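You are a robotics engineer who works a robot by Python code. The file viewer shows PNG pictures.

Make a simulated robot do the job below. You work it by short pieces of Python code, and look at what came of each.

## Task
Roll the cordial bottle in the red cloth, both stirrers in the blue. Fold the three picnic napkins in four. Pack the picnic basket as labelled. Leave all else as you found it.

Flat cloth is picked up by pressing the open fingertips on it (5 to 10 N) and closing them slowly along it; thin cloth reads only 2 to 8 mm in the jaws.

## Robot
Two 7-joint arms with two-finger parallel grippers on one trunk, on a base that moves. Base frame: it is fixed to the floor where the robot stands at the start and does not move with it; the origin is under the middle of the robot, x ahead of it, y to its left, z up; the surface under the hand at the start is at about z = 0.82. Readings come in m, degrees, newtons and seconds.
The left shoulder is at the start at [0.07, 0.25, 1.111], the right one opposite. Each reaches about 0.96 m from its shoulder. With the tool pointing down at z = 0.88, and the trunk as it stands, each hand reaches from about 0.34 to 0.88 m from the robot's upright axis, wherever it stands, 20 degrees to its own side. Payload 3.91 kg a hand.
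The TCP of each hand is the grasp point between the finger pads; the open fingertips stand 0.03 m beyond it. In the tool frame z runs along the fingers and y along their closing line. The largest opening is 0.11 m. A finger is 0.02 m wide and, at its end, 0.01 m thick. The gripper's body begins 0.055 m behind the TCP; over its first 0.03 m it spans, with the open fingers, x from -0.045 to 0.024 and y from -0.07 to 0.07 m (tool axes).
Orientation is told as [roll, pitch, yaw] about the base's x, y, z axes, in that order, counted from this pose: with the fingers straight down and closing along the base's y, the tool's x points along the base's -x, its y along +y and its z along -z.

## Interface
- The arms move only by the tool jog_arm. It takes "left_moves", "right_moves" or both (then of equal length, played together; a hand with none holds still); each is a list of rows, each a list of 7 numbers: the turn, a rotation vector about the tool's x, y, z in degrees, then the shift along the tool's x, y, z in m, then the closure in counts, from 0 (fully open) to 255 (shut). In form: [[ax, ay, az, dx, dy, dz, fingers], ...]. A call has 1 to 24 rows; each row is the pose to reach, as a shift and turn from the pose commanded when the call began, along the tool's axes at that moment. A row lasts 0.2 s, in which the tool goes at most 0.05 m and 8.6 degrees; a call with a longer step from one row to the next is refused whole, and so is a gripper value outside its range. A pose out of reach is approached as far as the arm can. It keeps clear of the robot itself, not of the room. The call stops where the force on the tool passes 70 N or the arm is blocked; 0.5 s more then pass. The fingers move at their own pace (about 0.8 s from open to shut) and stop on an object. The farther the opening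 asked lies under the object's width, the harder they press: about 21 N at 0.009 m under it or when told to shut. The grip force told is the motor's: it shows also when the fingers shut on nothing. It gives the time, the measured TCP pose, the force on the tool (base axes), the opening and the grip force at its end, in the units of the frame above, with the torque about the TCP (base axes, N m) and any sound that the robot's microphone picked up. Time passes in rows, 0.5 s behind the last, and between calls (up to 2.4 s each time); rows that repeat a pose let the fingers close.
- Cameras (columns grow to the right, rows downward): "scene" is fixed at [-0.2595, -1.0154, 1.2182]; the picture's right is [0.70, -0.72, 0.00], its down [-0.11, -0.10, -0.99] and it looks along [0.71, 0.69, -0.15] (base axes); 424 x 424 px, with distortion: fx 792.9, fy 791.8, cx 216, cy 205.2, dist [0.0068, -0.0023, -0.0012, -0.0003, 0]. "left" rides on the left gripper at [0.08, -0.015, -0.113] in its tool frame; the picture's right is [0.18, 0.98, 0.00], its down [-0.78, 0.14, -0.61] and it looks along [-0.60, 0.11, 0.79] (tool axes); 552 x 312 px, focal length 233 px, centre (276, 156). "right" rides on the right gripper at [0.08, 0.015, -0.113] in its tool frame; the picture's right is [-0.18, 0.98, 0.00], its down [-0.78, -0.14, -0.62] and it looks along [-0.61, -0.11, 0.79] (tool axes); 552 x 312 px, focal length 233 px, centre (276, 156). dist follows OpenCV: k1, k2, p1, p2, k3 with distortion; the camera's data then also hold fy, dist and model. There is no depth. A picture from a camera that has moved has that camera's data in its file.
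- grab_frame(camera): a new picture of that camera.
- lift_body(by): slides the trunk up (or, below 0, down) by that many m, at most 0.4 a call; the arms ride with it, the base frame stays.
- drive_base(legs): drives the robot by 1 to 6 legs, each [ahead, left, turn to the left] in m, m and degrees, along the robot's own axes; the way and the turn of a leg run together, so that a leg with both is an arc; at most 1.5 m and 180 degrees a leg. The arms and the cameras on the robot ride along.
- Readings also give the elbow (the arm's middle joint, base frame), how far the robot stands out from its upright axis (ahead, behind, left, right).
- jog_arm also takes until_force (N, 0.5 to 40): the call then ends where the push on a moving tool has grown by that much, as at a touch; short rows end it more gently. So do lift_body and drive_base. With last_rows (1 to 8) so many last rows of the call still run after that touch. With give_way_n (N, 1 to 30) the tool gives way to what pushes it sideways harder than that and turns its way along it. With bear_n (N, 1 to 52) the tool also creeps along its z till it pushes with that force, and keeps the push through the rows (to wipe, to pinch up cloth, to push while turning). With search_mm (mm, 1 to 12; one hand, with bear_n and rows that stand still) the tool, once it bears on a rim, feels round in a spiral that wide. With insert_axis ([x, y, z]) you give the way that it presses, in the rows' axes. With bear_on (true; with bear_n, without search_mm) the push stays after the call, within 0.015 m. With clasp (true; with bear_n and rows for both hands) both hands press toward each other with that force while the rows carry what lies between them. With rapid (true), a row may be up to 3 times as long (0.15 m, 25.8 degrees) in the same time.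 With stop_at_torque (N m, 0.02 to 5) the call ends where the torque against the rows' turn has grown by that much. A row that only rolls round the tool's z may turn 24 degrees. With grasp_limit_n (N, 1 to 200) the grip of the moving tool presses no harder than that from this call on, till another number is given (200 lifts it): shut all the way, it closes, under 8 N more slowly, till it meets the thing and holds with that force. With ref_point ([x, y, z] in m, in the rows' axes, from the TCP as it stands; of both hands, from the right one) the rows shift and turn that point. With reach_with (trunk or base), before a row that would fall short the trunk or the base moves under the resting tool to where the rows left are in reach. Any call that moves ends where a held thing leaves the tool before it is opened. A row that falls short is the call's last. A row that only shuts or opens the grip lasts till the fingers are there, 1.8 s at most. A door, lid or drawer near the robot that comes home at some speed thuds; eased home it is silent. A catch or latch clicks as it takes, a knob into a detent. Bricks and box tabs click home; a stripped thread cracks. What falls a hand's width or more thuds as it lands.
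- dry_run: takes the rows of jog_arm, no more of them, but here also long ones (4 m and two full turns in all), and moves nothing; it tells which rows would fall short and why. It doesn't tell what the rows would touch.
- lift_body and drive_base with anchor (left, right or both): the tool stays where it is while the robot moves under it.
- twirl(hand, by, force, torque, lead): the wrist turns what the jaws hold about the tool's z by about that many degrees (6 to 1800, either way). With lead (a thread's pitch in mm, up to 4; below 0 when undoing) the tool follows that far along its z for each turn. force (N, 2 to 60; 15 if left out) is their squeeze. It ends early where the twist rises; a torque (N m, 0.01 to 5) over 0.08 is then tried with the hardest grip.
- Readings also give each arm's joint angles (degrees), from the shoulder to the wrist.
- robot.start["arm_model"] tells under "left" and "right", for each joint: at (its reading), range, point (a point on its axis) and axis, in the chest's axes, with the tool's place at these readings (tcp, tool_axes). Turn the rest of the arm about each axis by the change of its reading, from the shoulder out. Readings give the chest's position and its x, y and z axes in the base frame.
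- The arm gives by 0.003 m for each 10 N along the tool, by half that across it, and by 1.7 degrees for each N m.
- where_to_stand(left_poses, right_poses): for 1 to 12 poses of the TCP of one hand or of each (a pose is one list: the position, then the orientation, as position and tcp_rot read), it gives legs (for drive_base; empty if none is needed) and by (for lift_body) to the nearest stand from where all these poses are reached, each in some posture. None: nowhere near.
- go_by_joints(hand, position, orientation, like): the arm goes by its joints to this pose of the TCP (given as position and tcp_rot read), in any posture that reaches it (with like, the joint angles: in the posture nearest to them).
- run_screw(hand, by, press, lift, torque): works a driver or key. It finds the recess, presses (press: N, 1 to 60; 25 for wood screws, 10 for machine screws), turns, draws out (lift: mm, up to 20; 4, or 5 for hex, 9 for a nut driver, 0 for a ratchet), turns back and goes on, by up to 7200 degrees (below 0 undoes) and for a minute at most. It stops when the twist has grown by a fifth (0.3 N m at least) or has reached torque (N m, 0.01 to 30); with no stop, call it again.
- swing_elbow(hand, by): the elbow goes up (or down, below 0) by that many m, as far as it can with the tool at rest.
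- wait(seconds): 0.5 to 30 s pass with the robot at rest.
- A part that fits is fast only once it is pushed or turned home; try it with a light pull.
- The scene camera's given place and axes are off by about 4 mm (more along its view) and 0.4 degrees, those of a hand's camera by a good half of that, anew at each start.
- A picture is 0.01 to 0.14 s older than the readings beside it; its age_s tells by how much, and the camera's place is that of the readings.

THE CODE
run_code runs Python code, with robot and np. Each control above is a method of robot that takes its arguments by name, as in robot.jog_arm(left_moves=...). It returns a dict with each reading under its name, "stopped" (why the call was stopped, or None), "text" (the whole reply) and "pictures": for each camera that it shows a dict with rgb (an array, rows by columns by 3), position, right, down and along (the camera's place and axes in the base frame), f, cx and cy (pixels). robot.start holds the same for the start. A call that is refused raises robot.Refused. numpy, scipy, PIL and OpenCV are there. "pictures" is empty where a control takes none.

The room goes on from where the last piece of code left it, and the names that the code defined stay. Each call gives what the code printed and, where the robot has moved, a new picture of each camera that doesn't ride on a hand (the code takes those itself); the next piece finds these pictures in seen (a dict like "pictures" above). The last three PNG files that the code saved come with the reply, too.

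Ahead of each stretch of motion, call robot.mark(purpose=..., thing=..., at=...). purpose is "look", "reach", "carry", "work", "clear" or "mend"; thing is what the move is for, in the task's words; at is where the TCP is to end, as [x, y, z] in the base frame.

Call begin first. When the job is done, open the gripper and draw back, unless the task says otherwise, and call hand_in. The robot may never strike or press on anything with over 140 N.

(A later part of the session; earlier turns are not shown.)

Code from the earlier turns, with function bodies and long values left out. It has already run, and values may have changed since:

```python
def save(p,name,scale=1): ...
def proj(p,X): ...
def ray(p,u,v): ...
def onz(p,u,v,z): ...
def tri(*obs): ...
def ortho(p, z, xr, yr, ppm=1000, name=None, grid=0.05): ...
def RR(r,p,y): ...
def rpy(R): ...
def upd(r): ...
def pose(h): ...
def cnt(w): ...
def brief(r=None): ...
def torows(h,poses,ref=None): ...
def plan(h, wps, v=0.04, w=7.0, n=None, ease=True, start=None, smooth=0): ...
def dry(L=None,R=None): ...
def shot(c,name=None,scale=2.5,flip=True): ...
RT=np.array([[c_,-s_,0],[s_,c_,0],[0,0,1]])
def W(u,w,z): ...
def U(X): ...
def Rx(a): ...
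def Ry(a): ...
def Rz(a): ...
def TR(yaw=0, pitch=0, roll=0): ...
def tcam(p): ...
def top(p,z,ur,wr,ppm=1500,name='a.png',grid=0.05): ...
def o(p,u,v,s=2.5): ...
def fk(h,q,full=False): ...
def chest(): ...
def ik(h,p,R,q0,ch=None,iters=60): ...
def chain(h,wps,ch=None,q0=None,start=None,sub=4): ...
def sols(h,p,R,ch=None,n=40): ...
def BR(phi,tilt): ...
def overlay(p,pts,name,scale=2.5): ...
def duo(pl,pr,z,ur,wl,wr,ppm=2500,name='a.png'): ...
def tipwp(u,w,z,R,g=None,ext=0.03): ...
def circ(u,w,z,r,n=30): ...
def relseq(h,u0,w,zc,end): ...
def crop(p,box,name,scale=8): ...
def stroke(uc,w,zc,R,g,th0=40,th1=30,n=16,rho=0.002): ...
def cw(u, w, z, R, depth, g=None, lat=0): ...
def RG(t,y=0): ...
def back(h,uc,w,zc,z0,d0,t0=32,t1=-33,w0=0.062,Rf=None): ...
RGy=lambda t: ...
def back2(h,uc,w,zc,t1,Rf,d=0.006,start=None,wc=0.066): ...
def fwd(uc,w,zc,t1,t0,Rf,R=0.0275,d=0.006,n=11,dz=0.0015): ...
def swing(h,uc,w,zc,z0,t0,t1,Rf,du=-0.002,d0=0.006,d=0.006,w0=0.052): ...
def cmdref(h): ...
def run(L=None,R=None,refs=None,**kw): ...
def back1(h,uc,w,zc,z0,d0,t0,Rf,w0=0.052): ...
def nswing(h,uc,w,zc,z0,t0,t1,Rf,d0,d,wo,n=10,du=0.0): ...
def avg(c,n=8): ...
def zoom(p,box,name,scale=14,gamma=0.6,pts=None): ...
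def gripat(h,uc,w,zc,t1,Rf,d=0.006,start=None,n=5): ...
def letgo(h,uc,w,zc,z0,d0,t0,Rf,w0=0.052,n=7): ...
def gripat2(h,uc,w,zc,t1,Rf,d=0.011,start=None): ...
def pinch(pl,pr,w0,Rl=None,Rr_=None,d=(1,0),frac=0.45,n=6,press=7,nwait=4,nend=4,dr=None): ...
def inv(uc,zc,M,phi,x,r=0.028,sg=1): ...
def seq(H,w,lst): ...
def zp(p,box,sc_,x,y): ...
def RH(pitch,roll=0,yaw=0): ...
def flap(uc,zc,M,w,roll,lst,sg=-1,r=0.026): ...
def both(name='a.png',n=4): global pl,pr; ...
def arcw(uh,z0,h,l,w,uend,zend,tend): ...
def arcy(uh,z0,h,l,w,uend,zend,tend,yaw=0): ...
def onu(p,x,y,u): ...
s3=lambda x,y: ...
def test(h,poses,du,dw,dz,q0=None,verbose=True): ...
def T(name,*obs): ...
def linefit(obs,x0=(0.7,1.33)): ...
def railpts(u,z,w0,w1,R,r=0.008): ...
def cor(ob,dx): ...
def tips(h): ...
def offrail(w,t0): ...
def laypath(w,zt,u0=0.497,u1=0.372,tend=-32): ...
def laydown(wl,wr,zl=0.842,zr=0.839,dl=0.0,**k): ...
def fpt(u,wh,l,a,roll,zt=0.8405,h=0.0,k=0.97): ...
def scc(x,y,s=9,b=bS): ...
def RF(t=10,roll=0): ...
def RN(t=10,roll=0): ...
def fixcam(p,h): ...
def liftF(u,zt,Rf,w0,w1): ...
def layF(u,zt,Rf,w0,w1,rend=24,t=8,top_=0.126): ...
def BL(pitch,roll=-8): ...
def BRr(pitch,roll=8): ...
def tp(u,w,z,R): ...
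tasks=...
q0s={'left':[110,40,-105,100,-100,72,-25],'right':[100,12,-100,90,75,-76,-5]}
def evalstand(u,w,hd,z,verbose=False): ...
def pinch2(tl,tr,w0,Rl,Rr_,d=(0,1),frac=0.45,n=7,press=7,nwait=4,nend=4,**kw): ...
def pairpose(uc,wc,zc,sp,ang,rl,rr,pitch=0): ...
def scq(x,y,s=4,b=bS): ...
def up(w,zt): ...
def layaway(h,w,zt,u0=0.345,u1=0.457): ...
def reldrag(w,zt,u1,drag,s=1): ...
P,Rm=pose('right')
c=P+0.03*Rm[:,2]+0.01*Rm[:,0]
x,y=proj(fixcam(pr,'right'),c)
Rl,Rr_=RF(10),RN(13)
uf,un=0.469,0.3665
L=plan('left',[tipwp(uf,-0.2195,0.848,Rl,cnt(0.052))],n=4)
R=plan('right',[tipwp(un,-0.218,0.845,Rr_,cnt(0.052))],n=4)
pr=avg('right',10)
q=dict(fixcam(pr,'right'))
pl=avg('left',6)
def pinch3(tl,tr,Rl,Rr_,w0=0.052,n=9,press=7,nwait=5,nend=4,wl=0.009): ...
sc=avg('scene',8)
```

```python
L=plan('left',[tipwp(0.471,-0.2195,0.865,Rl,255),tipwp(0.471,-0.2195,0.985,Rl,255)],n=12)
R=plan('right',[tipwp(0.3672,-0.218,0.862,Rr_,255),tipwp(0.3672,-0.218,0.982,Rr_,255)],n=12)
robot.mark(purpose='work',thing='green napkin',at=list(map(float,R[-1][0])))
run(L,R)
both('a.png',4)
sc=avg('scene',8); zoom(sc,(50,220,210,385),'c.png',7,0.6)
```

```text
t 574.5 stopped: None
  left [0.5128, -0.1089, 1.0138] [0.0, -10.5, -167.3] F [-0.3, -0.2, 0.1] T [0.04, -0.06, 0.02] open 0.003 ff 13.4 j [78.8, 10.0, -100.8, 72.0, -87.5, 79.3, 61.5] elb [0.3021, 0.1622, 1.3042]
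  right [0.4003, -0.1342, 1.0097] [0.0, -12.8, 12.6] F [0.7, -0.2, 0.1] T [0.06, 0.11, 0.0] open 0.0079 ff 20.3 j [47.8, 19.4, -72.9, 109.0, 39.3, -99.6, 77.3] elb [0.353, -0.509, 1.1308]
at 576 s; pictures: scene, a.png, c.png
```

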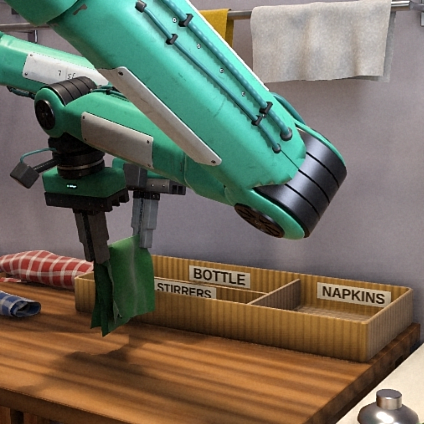

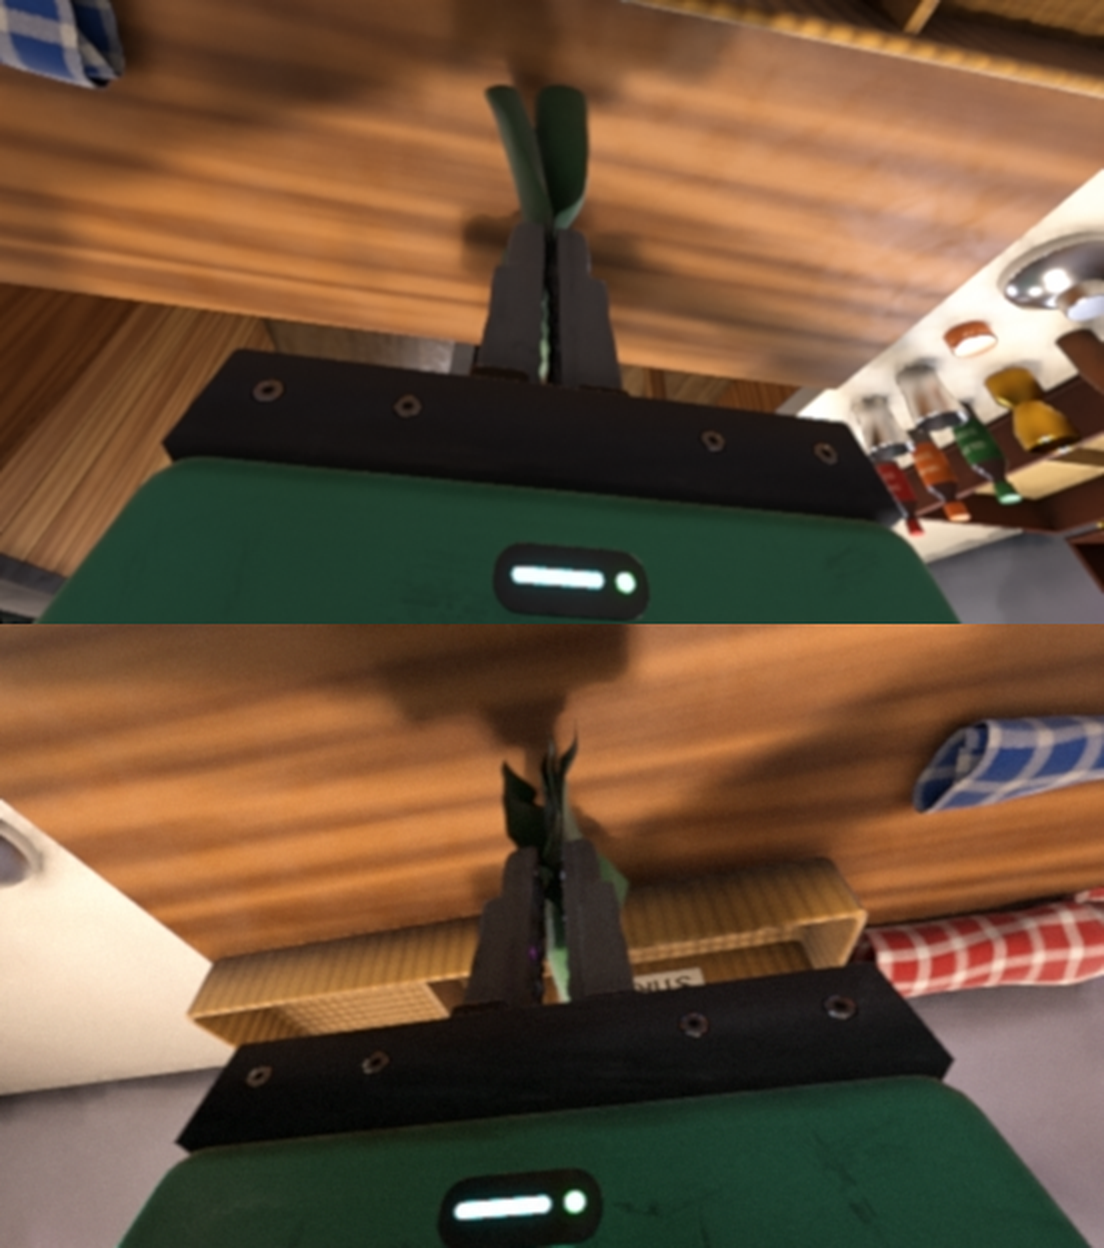

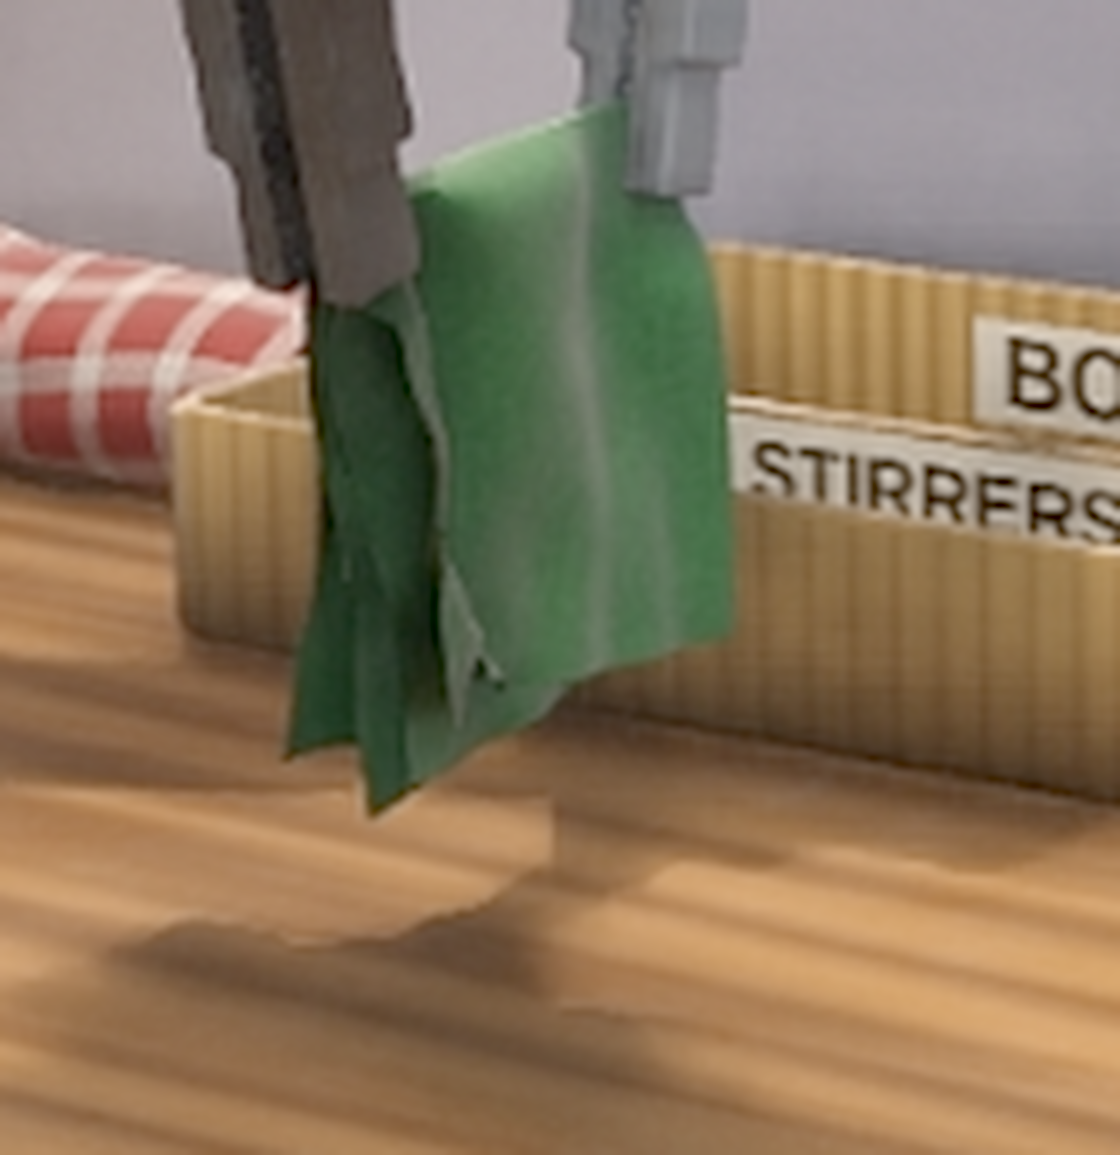

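```python
def pair(uc,wc,zc,yaw,lean,sp=0.1038,tf=10,tn=13,g=255,dz=0.003,wob=0.0015):
    Q=Ry(lean)@Rz(yaw); out=[]
    for s,R_,z_ in((1,RF(tf),dz),(-1,RN(tn),0)):
        p=np.array([uc,wc,zc+z_])+Q@np.array([s*sp/2,-s*wob/2,0]); out.append(tipwp(*p,RT@Q@RT.T@R_,g))
    return out
for h in tasks:
    for p,R in tasks[h]: print(h,U(p+0.03*R[:,2]).round(3),U(R[:,2]).round(2),U(R[:,0]).round(2))
print(q0s)
sc=avg('scene',2); pl=avg('left',2)
T('shaker top',(sc,389-1.7,392-3.4),(fixcam(pl,'left'),1085/2,297/2))
for st in[(-0.124,-0.213,0,1.385),(-0.06,-0.235,-8,1.385),(-0.06,-0.235,-8,1.34),(-0.06,-0.235,-8,1.30),(-0.08,-0.235,-10,1.34)]:
    print(st,evalstand(*st))
```

```text
left [ 0.5  -0.04  1.3 ] [ 0.5  -0.   -0.87] [-0. -1. -0.]
left [ 0.685 -0.04   1.34 ] [ 0.57 -0.   -0.82] [-0. -1. -0.]
left [ 0.685 -0.31   1.34 ] [ 0.57 -0.   -0.82] [-0. -1. -0.]
left [ 0.62 -0.31  1.45] [ 0.47 -0.   -0.88] [-0. -1. -0.]
left [ 0.5 -0.2  1.1] [ 0.34  0.   -0.94] [-0. -1. -0.]
left [ 0.372 -0.2    0.855] [ 0.34  0.   -0.94] [-0. -1. -0.]
left [ 0.455 -0.29   0.93 ] [ 0.  0. -1.] [ 0.71 -0.71  0.  ]
left [ 0.455 -0.29   0.845] [-0.14  0.   -0.99] [ 0.99 -0.   -0.14]
left [ 0.53 -0.36  1.02] [ 0.09 -0.   -1.  ] [0.7  0.71 0.06]
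left [ 0.7   -0.415  1.02 ] [ 0.26 -0.14 -0.96] [ 0.04  0.99 -0.13]
left [ 0.7   -0.415  0.965] [ 0.26 -0.14 -0.96] [ 0.04  0.99 -0.13]
left [ 0.575 -0.415  0.865] [ 0.37 -0.14 -0.92] [ 0.05  0.99 -0.13]
right [ 0.5  -0.22  1.3 ] [ 0.5  -0.   -0.87] [-0. -1. -0.]
right [ 0.685 -0.22   1.34 ] [ 0.57 -0.   -0.82] [-0. -1. -0.]
right [ 0.685 -0.49   1.34 ] [ 0.57 -0.   -0.82] [-0. -1. -0.]
right [ 0.62 -0.49  1.45] [ 0.47 -0.   -0.88] [-0. -1. -0.]
right [ 0.5  -0.38  1.1 ] [ 0.34  0.   -0.94] [-0. -1. -0.]
right [ 0.372 -0.38   0.855] [ 0.34  0.   -0.94] [-0. -1. -0.]
right [ 0.375 -0.29   0.93 ] [ 0.09 -0.   -1.  ] [-0.7  -0.71 -0.06]
right [ 0.375 -0.29   0.845] [ 0.14 -0.   -0.99] [-0.99  0.   -0.14]
right [ 0.48 -0.42  1.02] [ 0.09 -0.   -1.  ] [-0.7  -0.71 -0.06]
right [ 0.7   -0.495  1.02 ] [ 0.26  0.14 -0.96] [ 0.04 -0.99 -0.13]
right [ 0.7   -0.495  0.965] [ 0.26  0.14 -0.96] [ 0.04 -0.99 -0.13]
right [ 0.575 -0.495  0.865] [ 0.37  0.14 -0.92] [ 0.05 -0.99 -0.13]
{'left': [110, 40, -105, 100, -100, 72, -25], 'right': [100, 12, -100, 90, 75, -76, -5]}
shaker top [ 0.3982 -0.6372  0.859 ] [0.0011 0.0011]
(-0.124, -0.213, 0, 1.385) (np.float64(129.74468834628098), (np.float64(0.0), 'left', 2))
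(-0.06, -0.235, -8, 1.385) (np.float64(4.762301247602043e-13), (np.float64(8.790320460493916), 'left', 7))
(-0.06, -0.235, -8, 1.34) (np.float64(4.7568963904253e-13), (np.float64(8.879008515065266), 'left', 7))
(-0.06, -0.235, -8, 1.3) (np.float64(5.332306712193928e-13), (np.float64(8.767456011381853), 'left', 7))
(-0.08, -0.235, -10, 1.34) (np.float64(4.613952112864363e-13), (np.float64(9.354641487174376), 'left', 7))
at 576 s; pictures: none, as the robot has not moved
```

```python
def pairpath(keys,n,smooth=1,ease=True,**k):
    # keys: rows (u,w,z,yaw,lean), first = present state
    K=np.array(keys,float); d=np.diff(K,axis=0)
    seg=np.maximum(np.linalg.norm(d[:,:3],axis=1)/0.04,np.hypot(d[:,3],d[:,4])/7); ts=np.r_[0,np.cumsum(seg)]
    wt=np.ones(n)
    if ease and n>=4: wt[0]=0.55;wt[-1]=0.3;wt[-2]=0.7
    s=np.cumsum(wt)/wt.sum()*ts[-1]
    X=np.array([[np.interp(t,ts,K[:,j]) for j in range(5)] for t in s])
    for _ in range(smooth):
        Y=np.vstack([K[0],X]); X[:-1]=0.25*Y[:-2]+0.5*Y[1:-1]+0.25*Y[2:]
    P=[pair(*x,**k) for x in X]
    return [p[0] for p in P],[p[1] for p in P]
L,R=pairpath([(0.4191,-0.2188,0.982,0,0),(0.43,-0.24,1.03,24,0)],6)
d=dry(L,R)
if 'every row' in d['text']:
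    robot.mark(purpose='carry',thing='green napkin',at=list(map(float,W(0.60,-0.51,0.89))))
    run(L,R,quiet=True)
    r=upd(robot.drive_base(legs=[[0.058,-0.018,-9]])); brief(r); print(r['robot x, y, heading'],U(list(r['robot x, y, heading'][:2])+[0]),r['chest position'])
    print(tips('left'),tips('right'))
    both('a.png',2)
```

```text
every row is in reach
t 578.9 stopped: None
  left [0.5916, -0.2115, 1.0627] [0.0, -9.8, -151.9] F [-0.3, -0.4, 0.5] T [0.06, -0.07, -0.01] open 0.003 ff 13.2 j [82.0, 13.3, -98.0, 76.8, -85.6, 78.9, 86.7] elb [0.4179, 0.1101, 1.3279]
  right [0.4889, -0.2631, 1.0592] [0.0, -12.9, 27.9] F [0.0, 0.1, 0.2] T [0.02, 0.03, -0.02] open 0.0026 ff 9.2 j [54.1, 28.3, -71.4, 114.7, 50.5, -94.4, 52.6] elb [0.378, -0.64, 1.1782]
[-0.0158, -0.2433, 4.0] [-0.0689 -0.2339  0.    ] [-0.0107, -0.245, 1.3846]
[ 0.5257 -0.3377  1.0331] [ 0.4256 -0.3624  1.03  ]
at 579 s; pictures: scene, a.png
```

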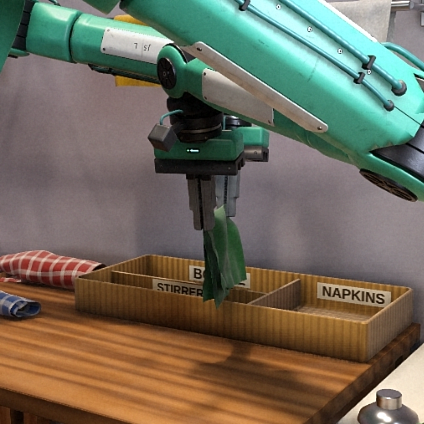

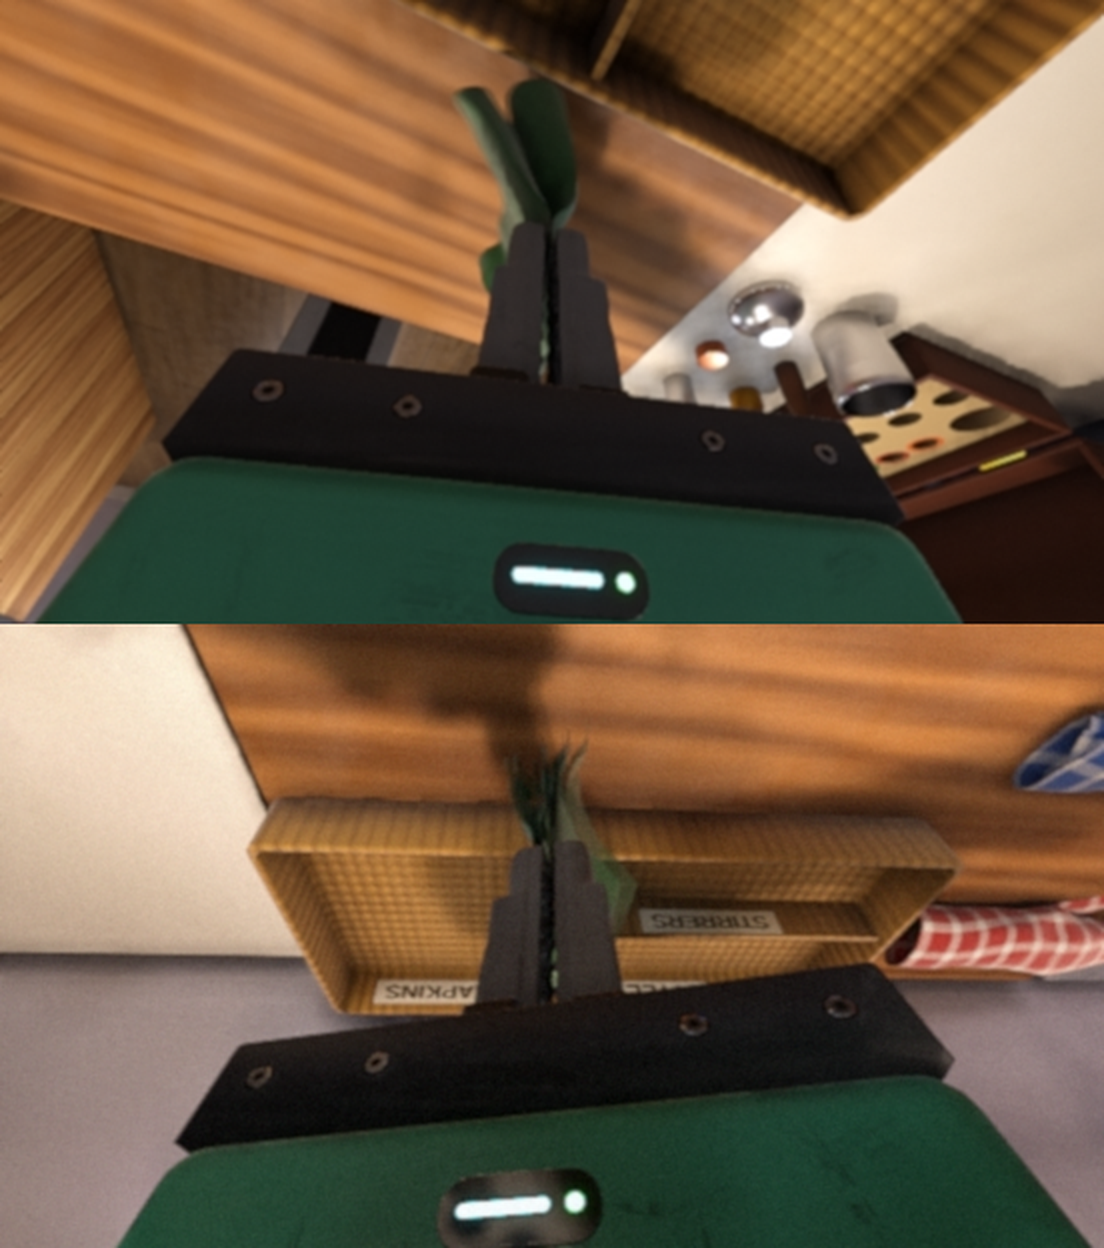

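```python
both('a.png',4)
ql,qr=fixcam(pl,'left'),fixcam(pr,'right')
T('front right rim',(ql,425,108.5),(qr,125,114))
print(U(onz(ql,425,108.5,0.893)),U(onz(qr,125,114,0.890)),U(onz(qr,168.5,194,0.890)),U(onz(ql,300,39,0.890)),U(onz(qr,479.5,120,0.890)))
top(qr,0.89,(0.48,0.80),(-0.62,-0.28),2500,'b.png',0.02)
WC=-0.455
keys=[(0.4757,-0.350,1.030,14.5,0),(0.56,-0.42,1.035,55,-5),(0.68,WC,1.02,88,-14),(0.715,WC,0.985,90,-18),(0.713,WC,0.955,90,-19)]
L,R=pairpath(keys,18)
d=dry(L,R)
```

```text
front right rim [ 0.5382 -0.551   0.9007] [0.0004 0.0004]
[ 0.5358 -0.558   0.893 ] [ 0.5481 -0.5591  0.89  ] [ 0.7688 -0.5575  0.89  ] [ 0.5383 -0.3608  0.89  ] [ 0.5303 -0.0291  0.89  ]
every row is in reach
at 580 s; pictures: scene, a.png, b.png
```

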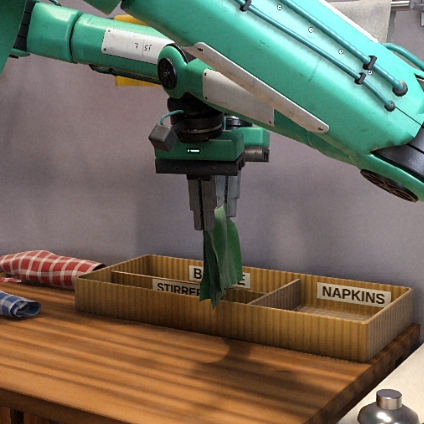

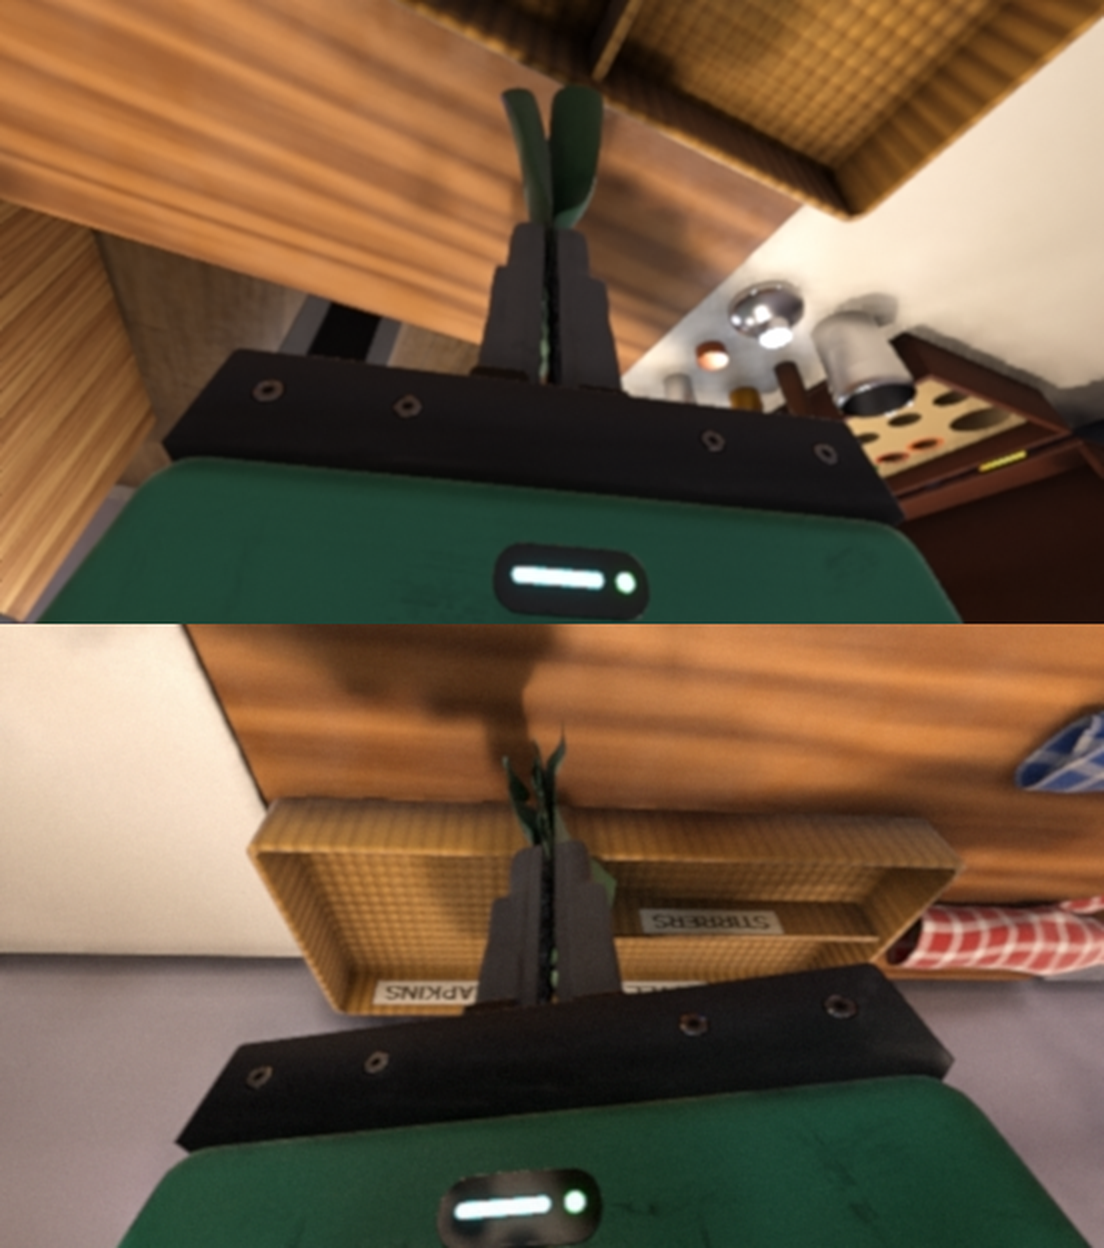

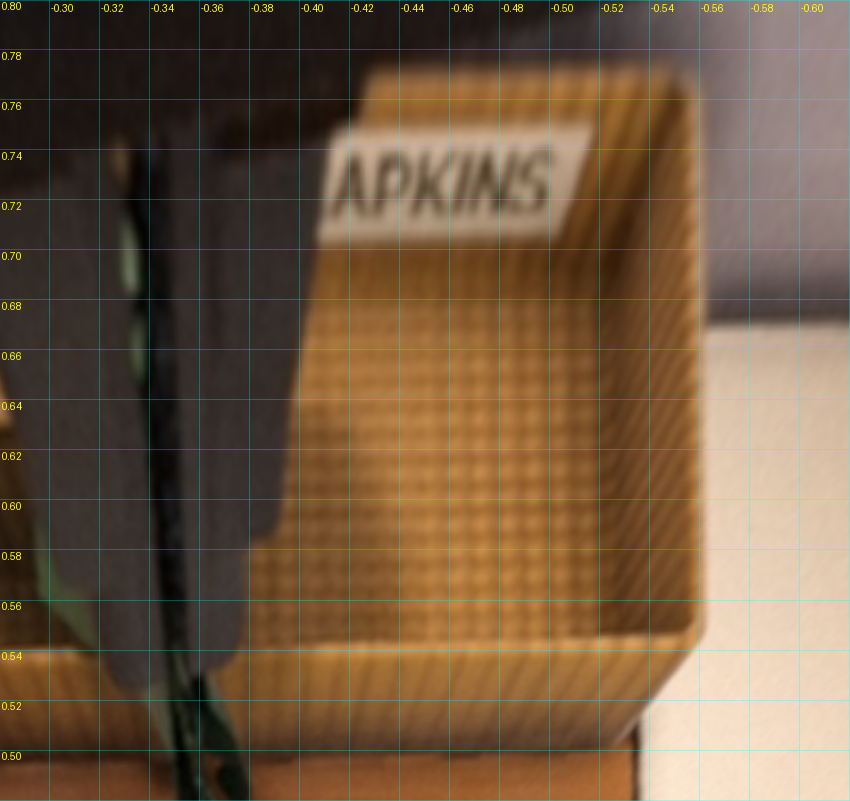

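```python
keys=[(0.4757,-0.350,1.030,14.5,0),(0.56,-0.42,1.035,55,-5),(0.675,WC,1.02,88,-14),(0.708,WC,0.985,90,-18),(0.708,WC,0.962,90,-19)]
L,R=pairpath(keys,20)
run(L,R); print(tips('left'),tips('right'))
both('a.png',4)
sc=avg('scene',6); zoom(sc,(240,200,424,370),'c.png',6,0.6)
```

```text
t 584.9 stopped: None
  left [0.7695, -0.2336, 0.9932] [19.4, -9.5, -80.8] F [-0.1, -0.2, 0.3] T [0.01, 0.02, -0.02] open 0.003 ff 13.3 j [76.1, -1.3, -101.0, 43.6, -104.1, 53.5, 148.8] elb [0.422, 0.0098, 1.285]
  right [0.7932, -0.3477, 0.989] [-19.6, -12.2, 107.1] F [0.5, -0.1, 0.2] T [0.07, 0.1, 0.01] open 0.0026 ff 9.4 j [64.6, 21.2, -72.3, 53.0, 72.4, -59.6, -73.1] elb [0.4241, -0.5899, 1.227]
[ 0.709  -0.4023  0.9653] [ 0.7069 -0.5068  0.9614]
at 585 s; pictures: scene, a.png, c.png
```

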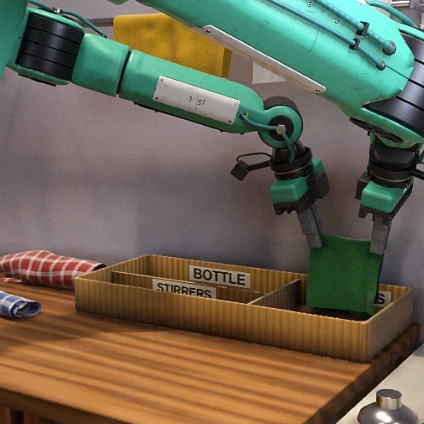

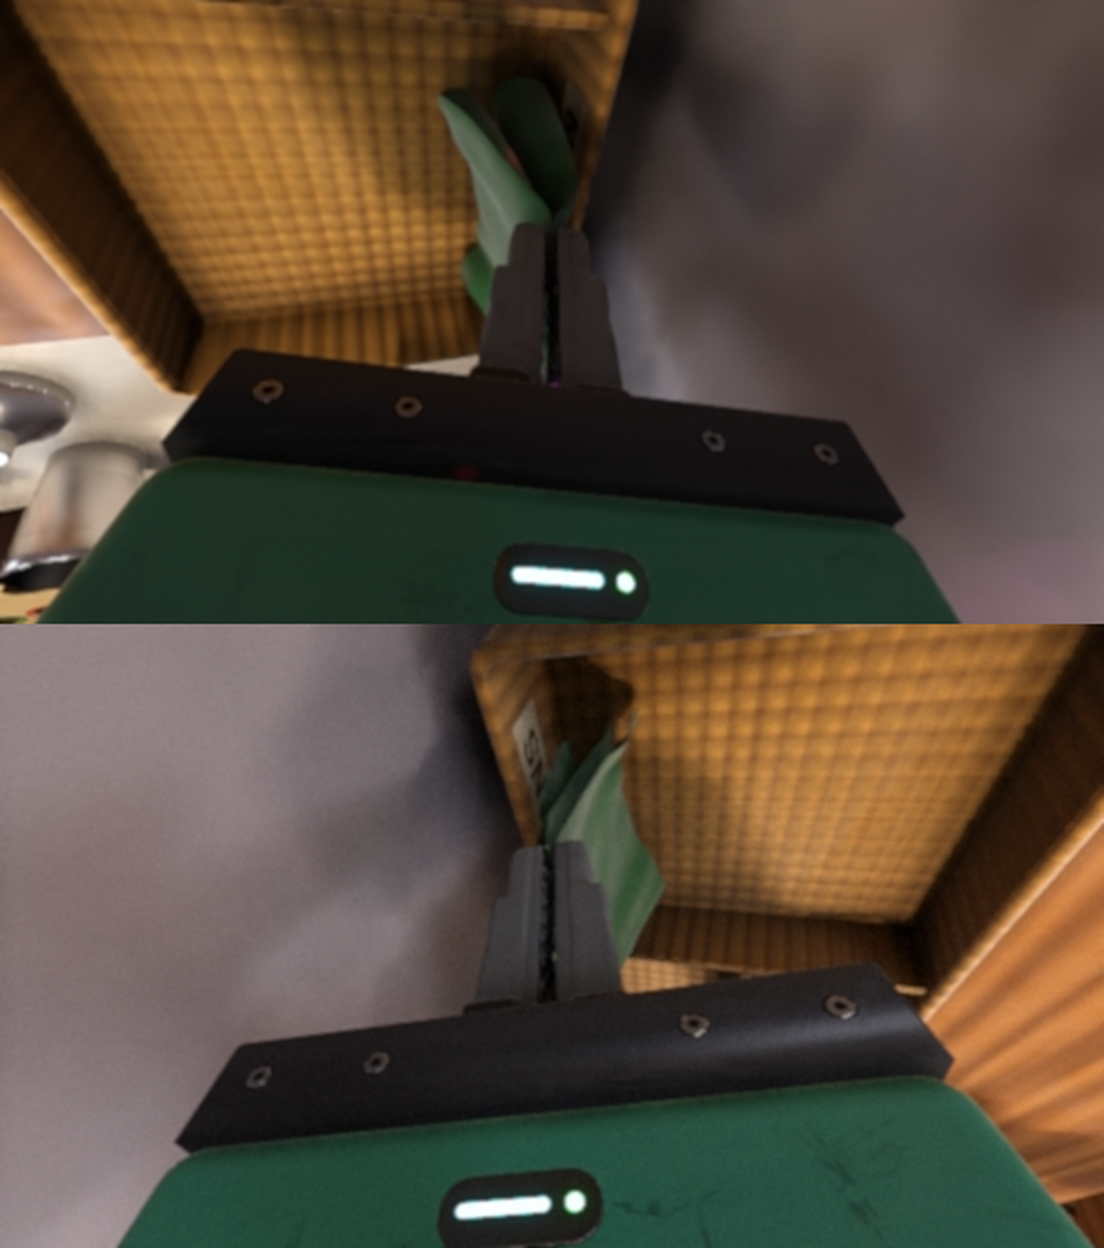

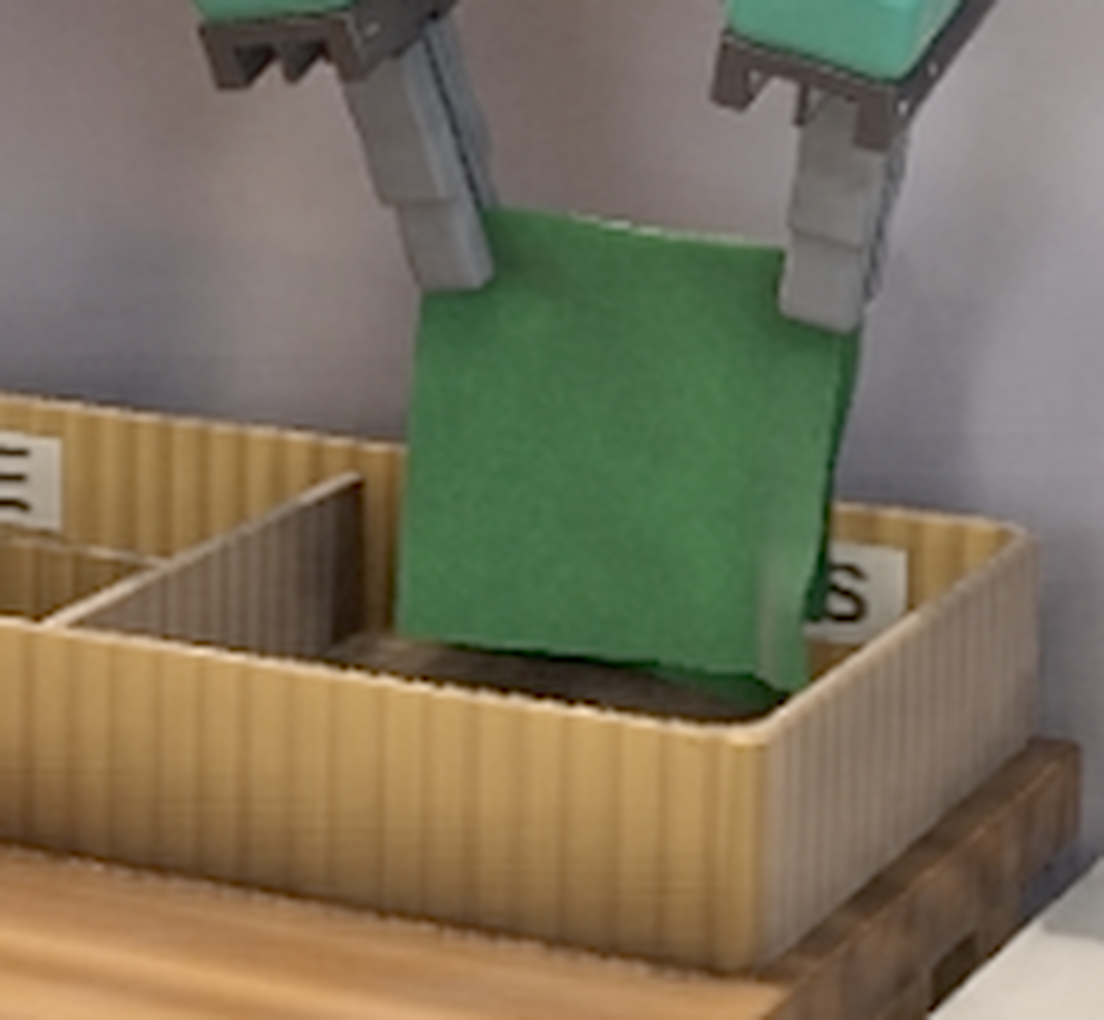

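```python
keys=[(0.708,WC,0.962,90,-19),(0.70,WC,0.949,90,-20),(0.675,WC,0.935,90,-22),(0.642,WC,0.90,90,-24),(0.618,WC,0.868,90,-25),(0.613,WC,0.862,90,-25)]
L,R=pairpath(keys,13)
d=dry(L,R)
if 'every row' in d['text']:
    run(L,R); print(tips('left'),tips('right'))
    both('a.png',4)
    sc=avg('scene',6); zoom(sc,(240,200,424,370),'c.png',6,0.6)
```

```text
every row is in reach
t 588.5 stopped: None
  left [0.6742, -0.2566, 0.8923] [25.1, -9.0, -81.3] F [-0.5, -0.1, 0.3] T [0.03, 0.0, -0.01] open 0.003 ff 12.8 j [65.2, 3.4, -101.5, 60.7, -132.4, 52.1, 173.1] elb [0.3951, 0.04, 1.213]
  right [0.698, -0.369, 0.889] [-25.3, -11.9, 108.1] F [0.8, -0.4, 0.4] T [0.08, 0.14, 0.02] open 0.0026 ff 9.5 j [51.4, 31.5, -74.8, 71.8, 58.9, -46.4, -60.5] elb [0.3613, -0.6611, 1.17]
[ 0.6137 -0.4037  0.8655] [ 0.612  -0.5067  0.8625]
at 588 s; pictures: scene, a.png, c.png
```

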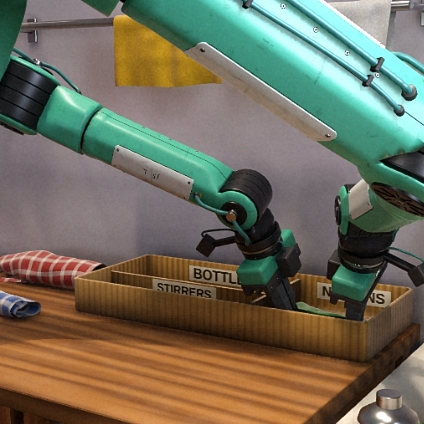

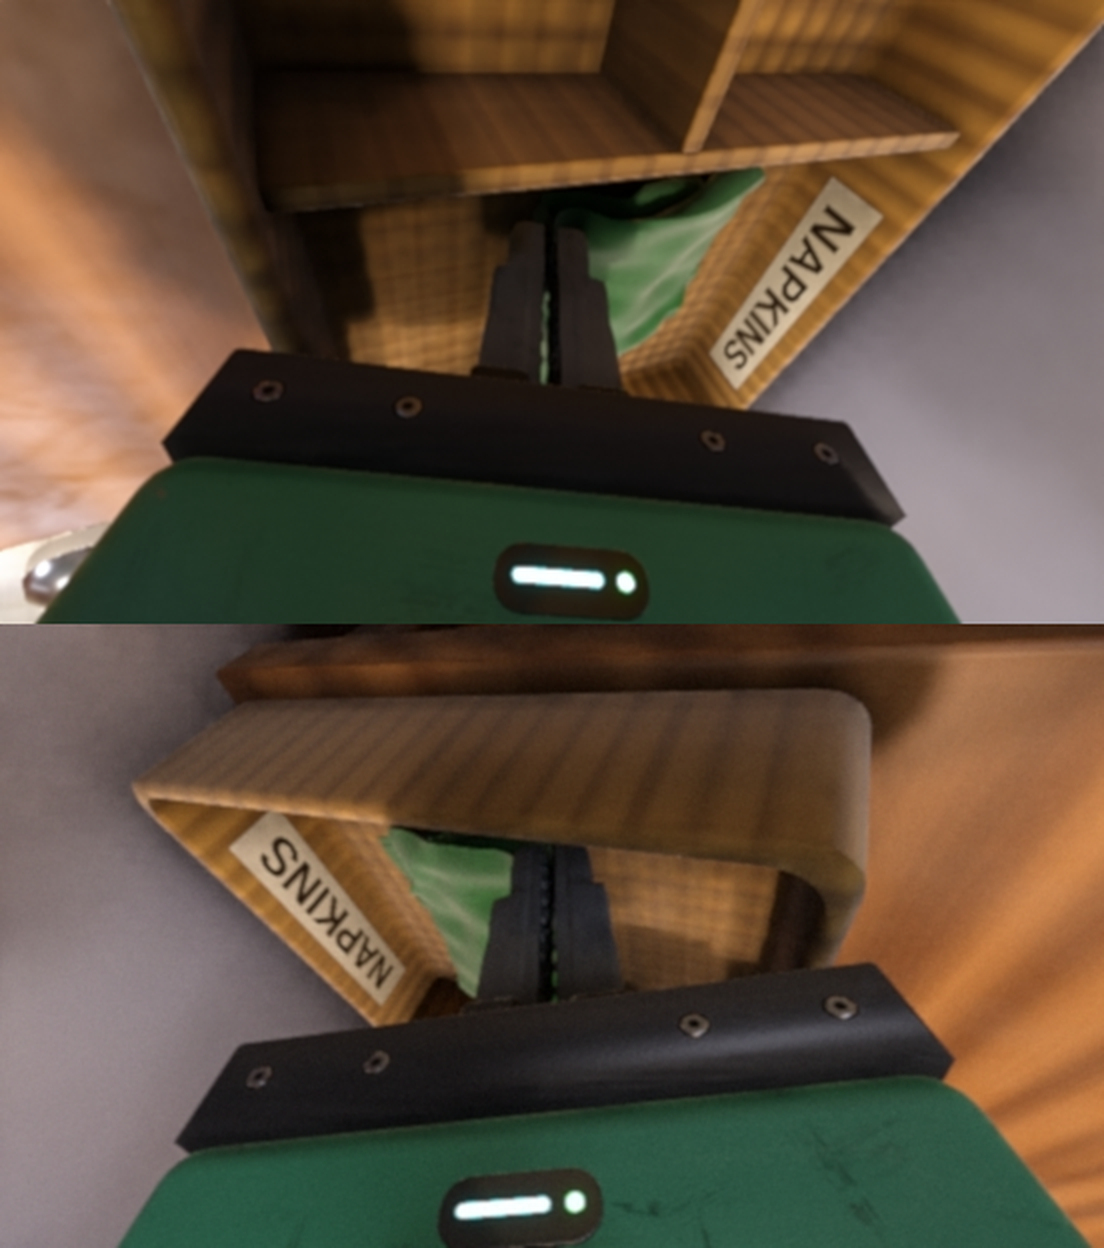

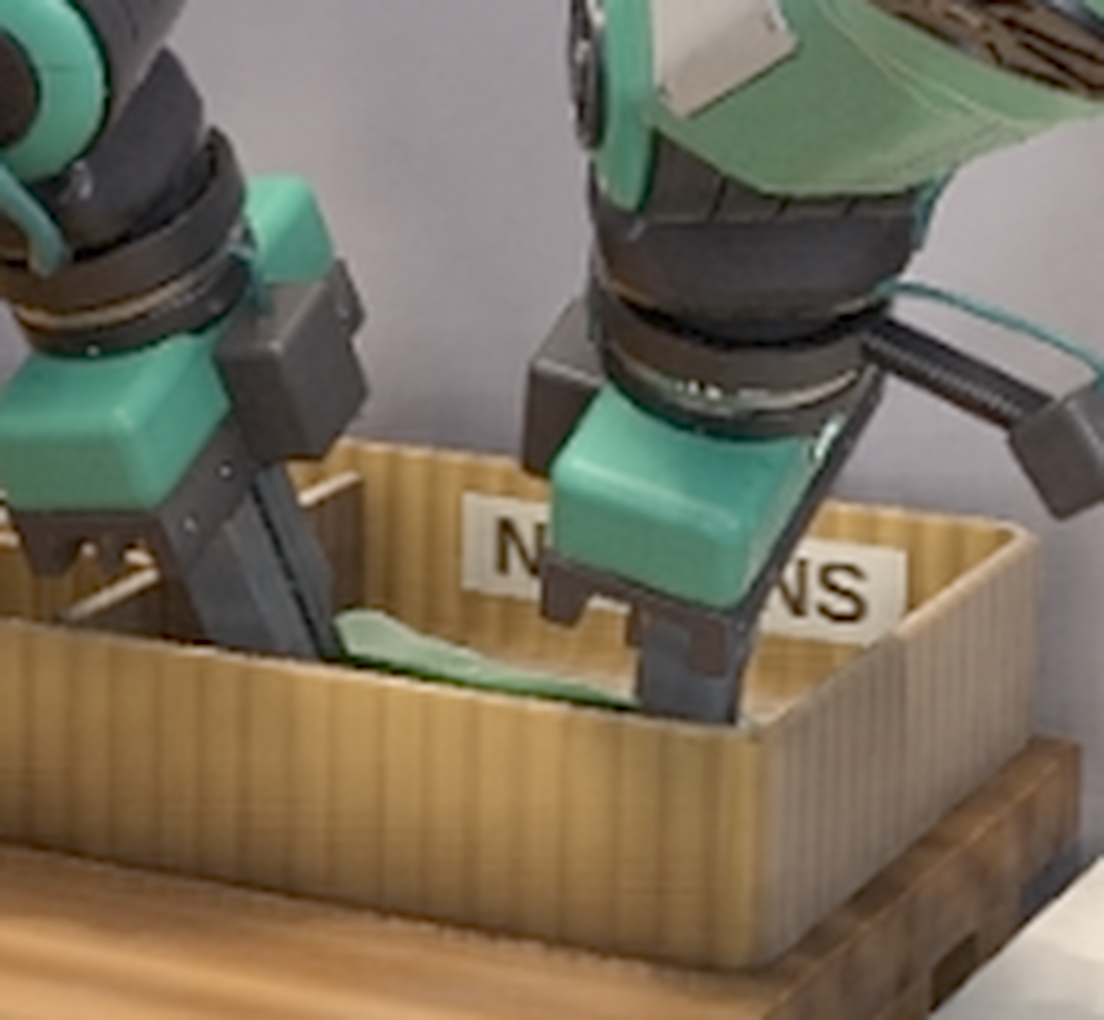

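```python
pl=avg('left',16); zoom(pl,(250,70,400,185),'a.png',10,0.45)
pr=avg('right',16); zoom(pr,(180,90,290,195),'b.png',10,0.45)
```

```text
at 588 s; pictures: a.png, b.png
```

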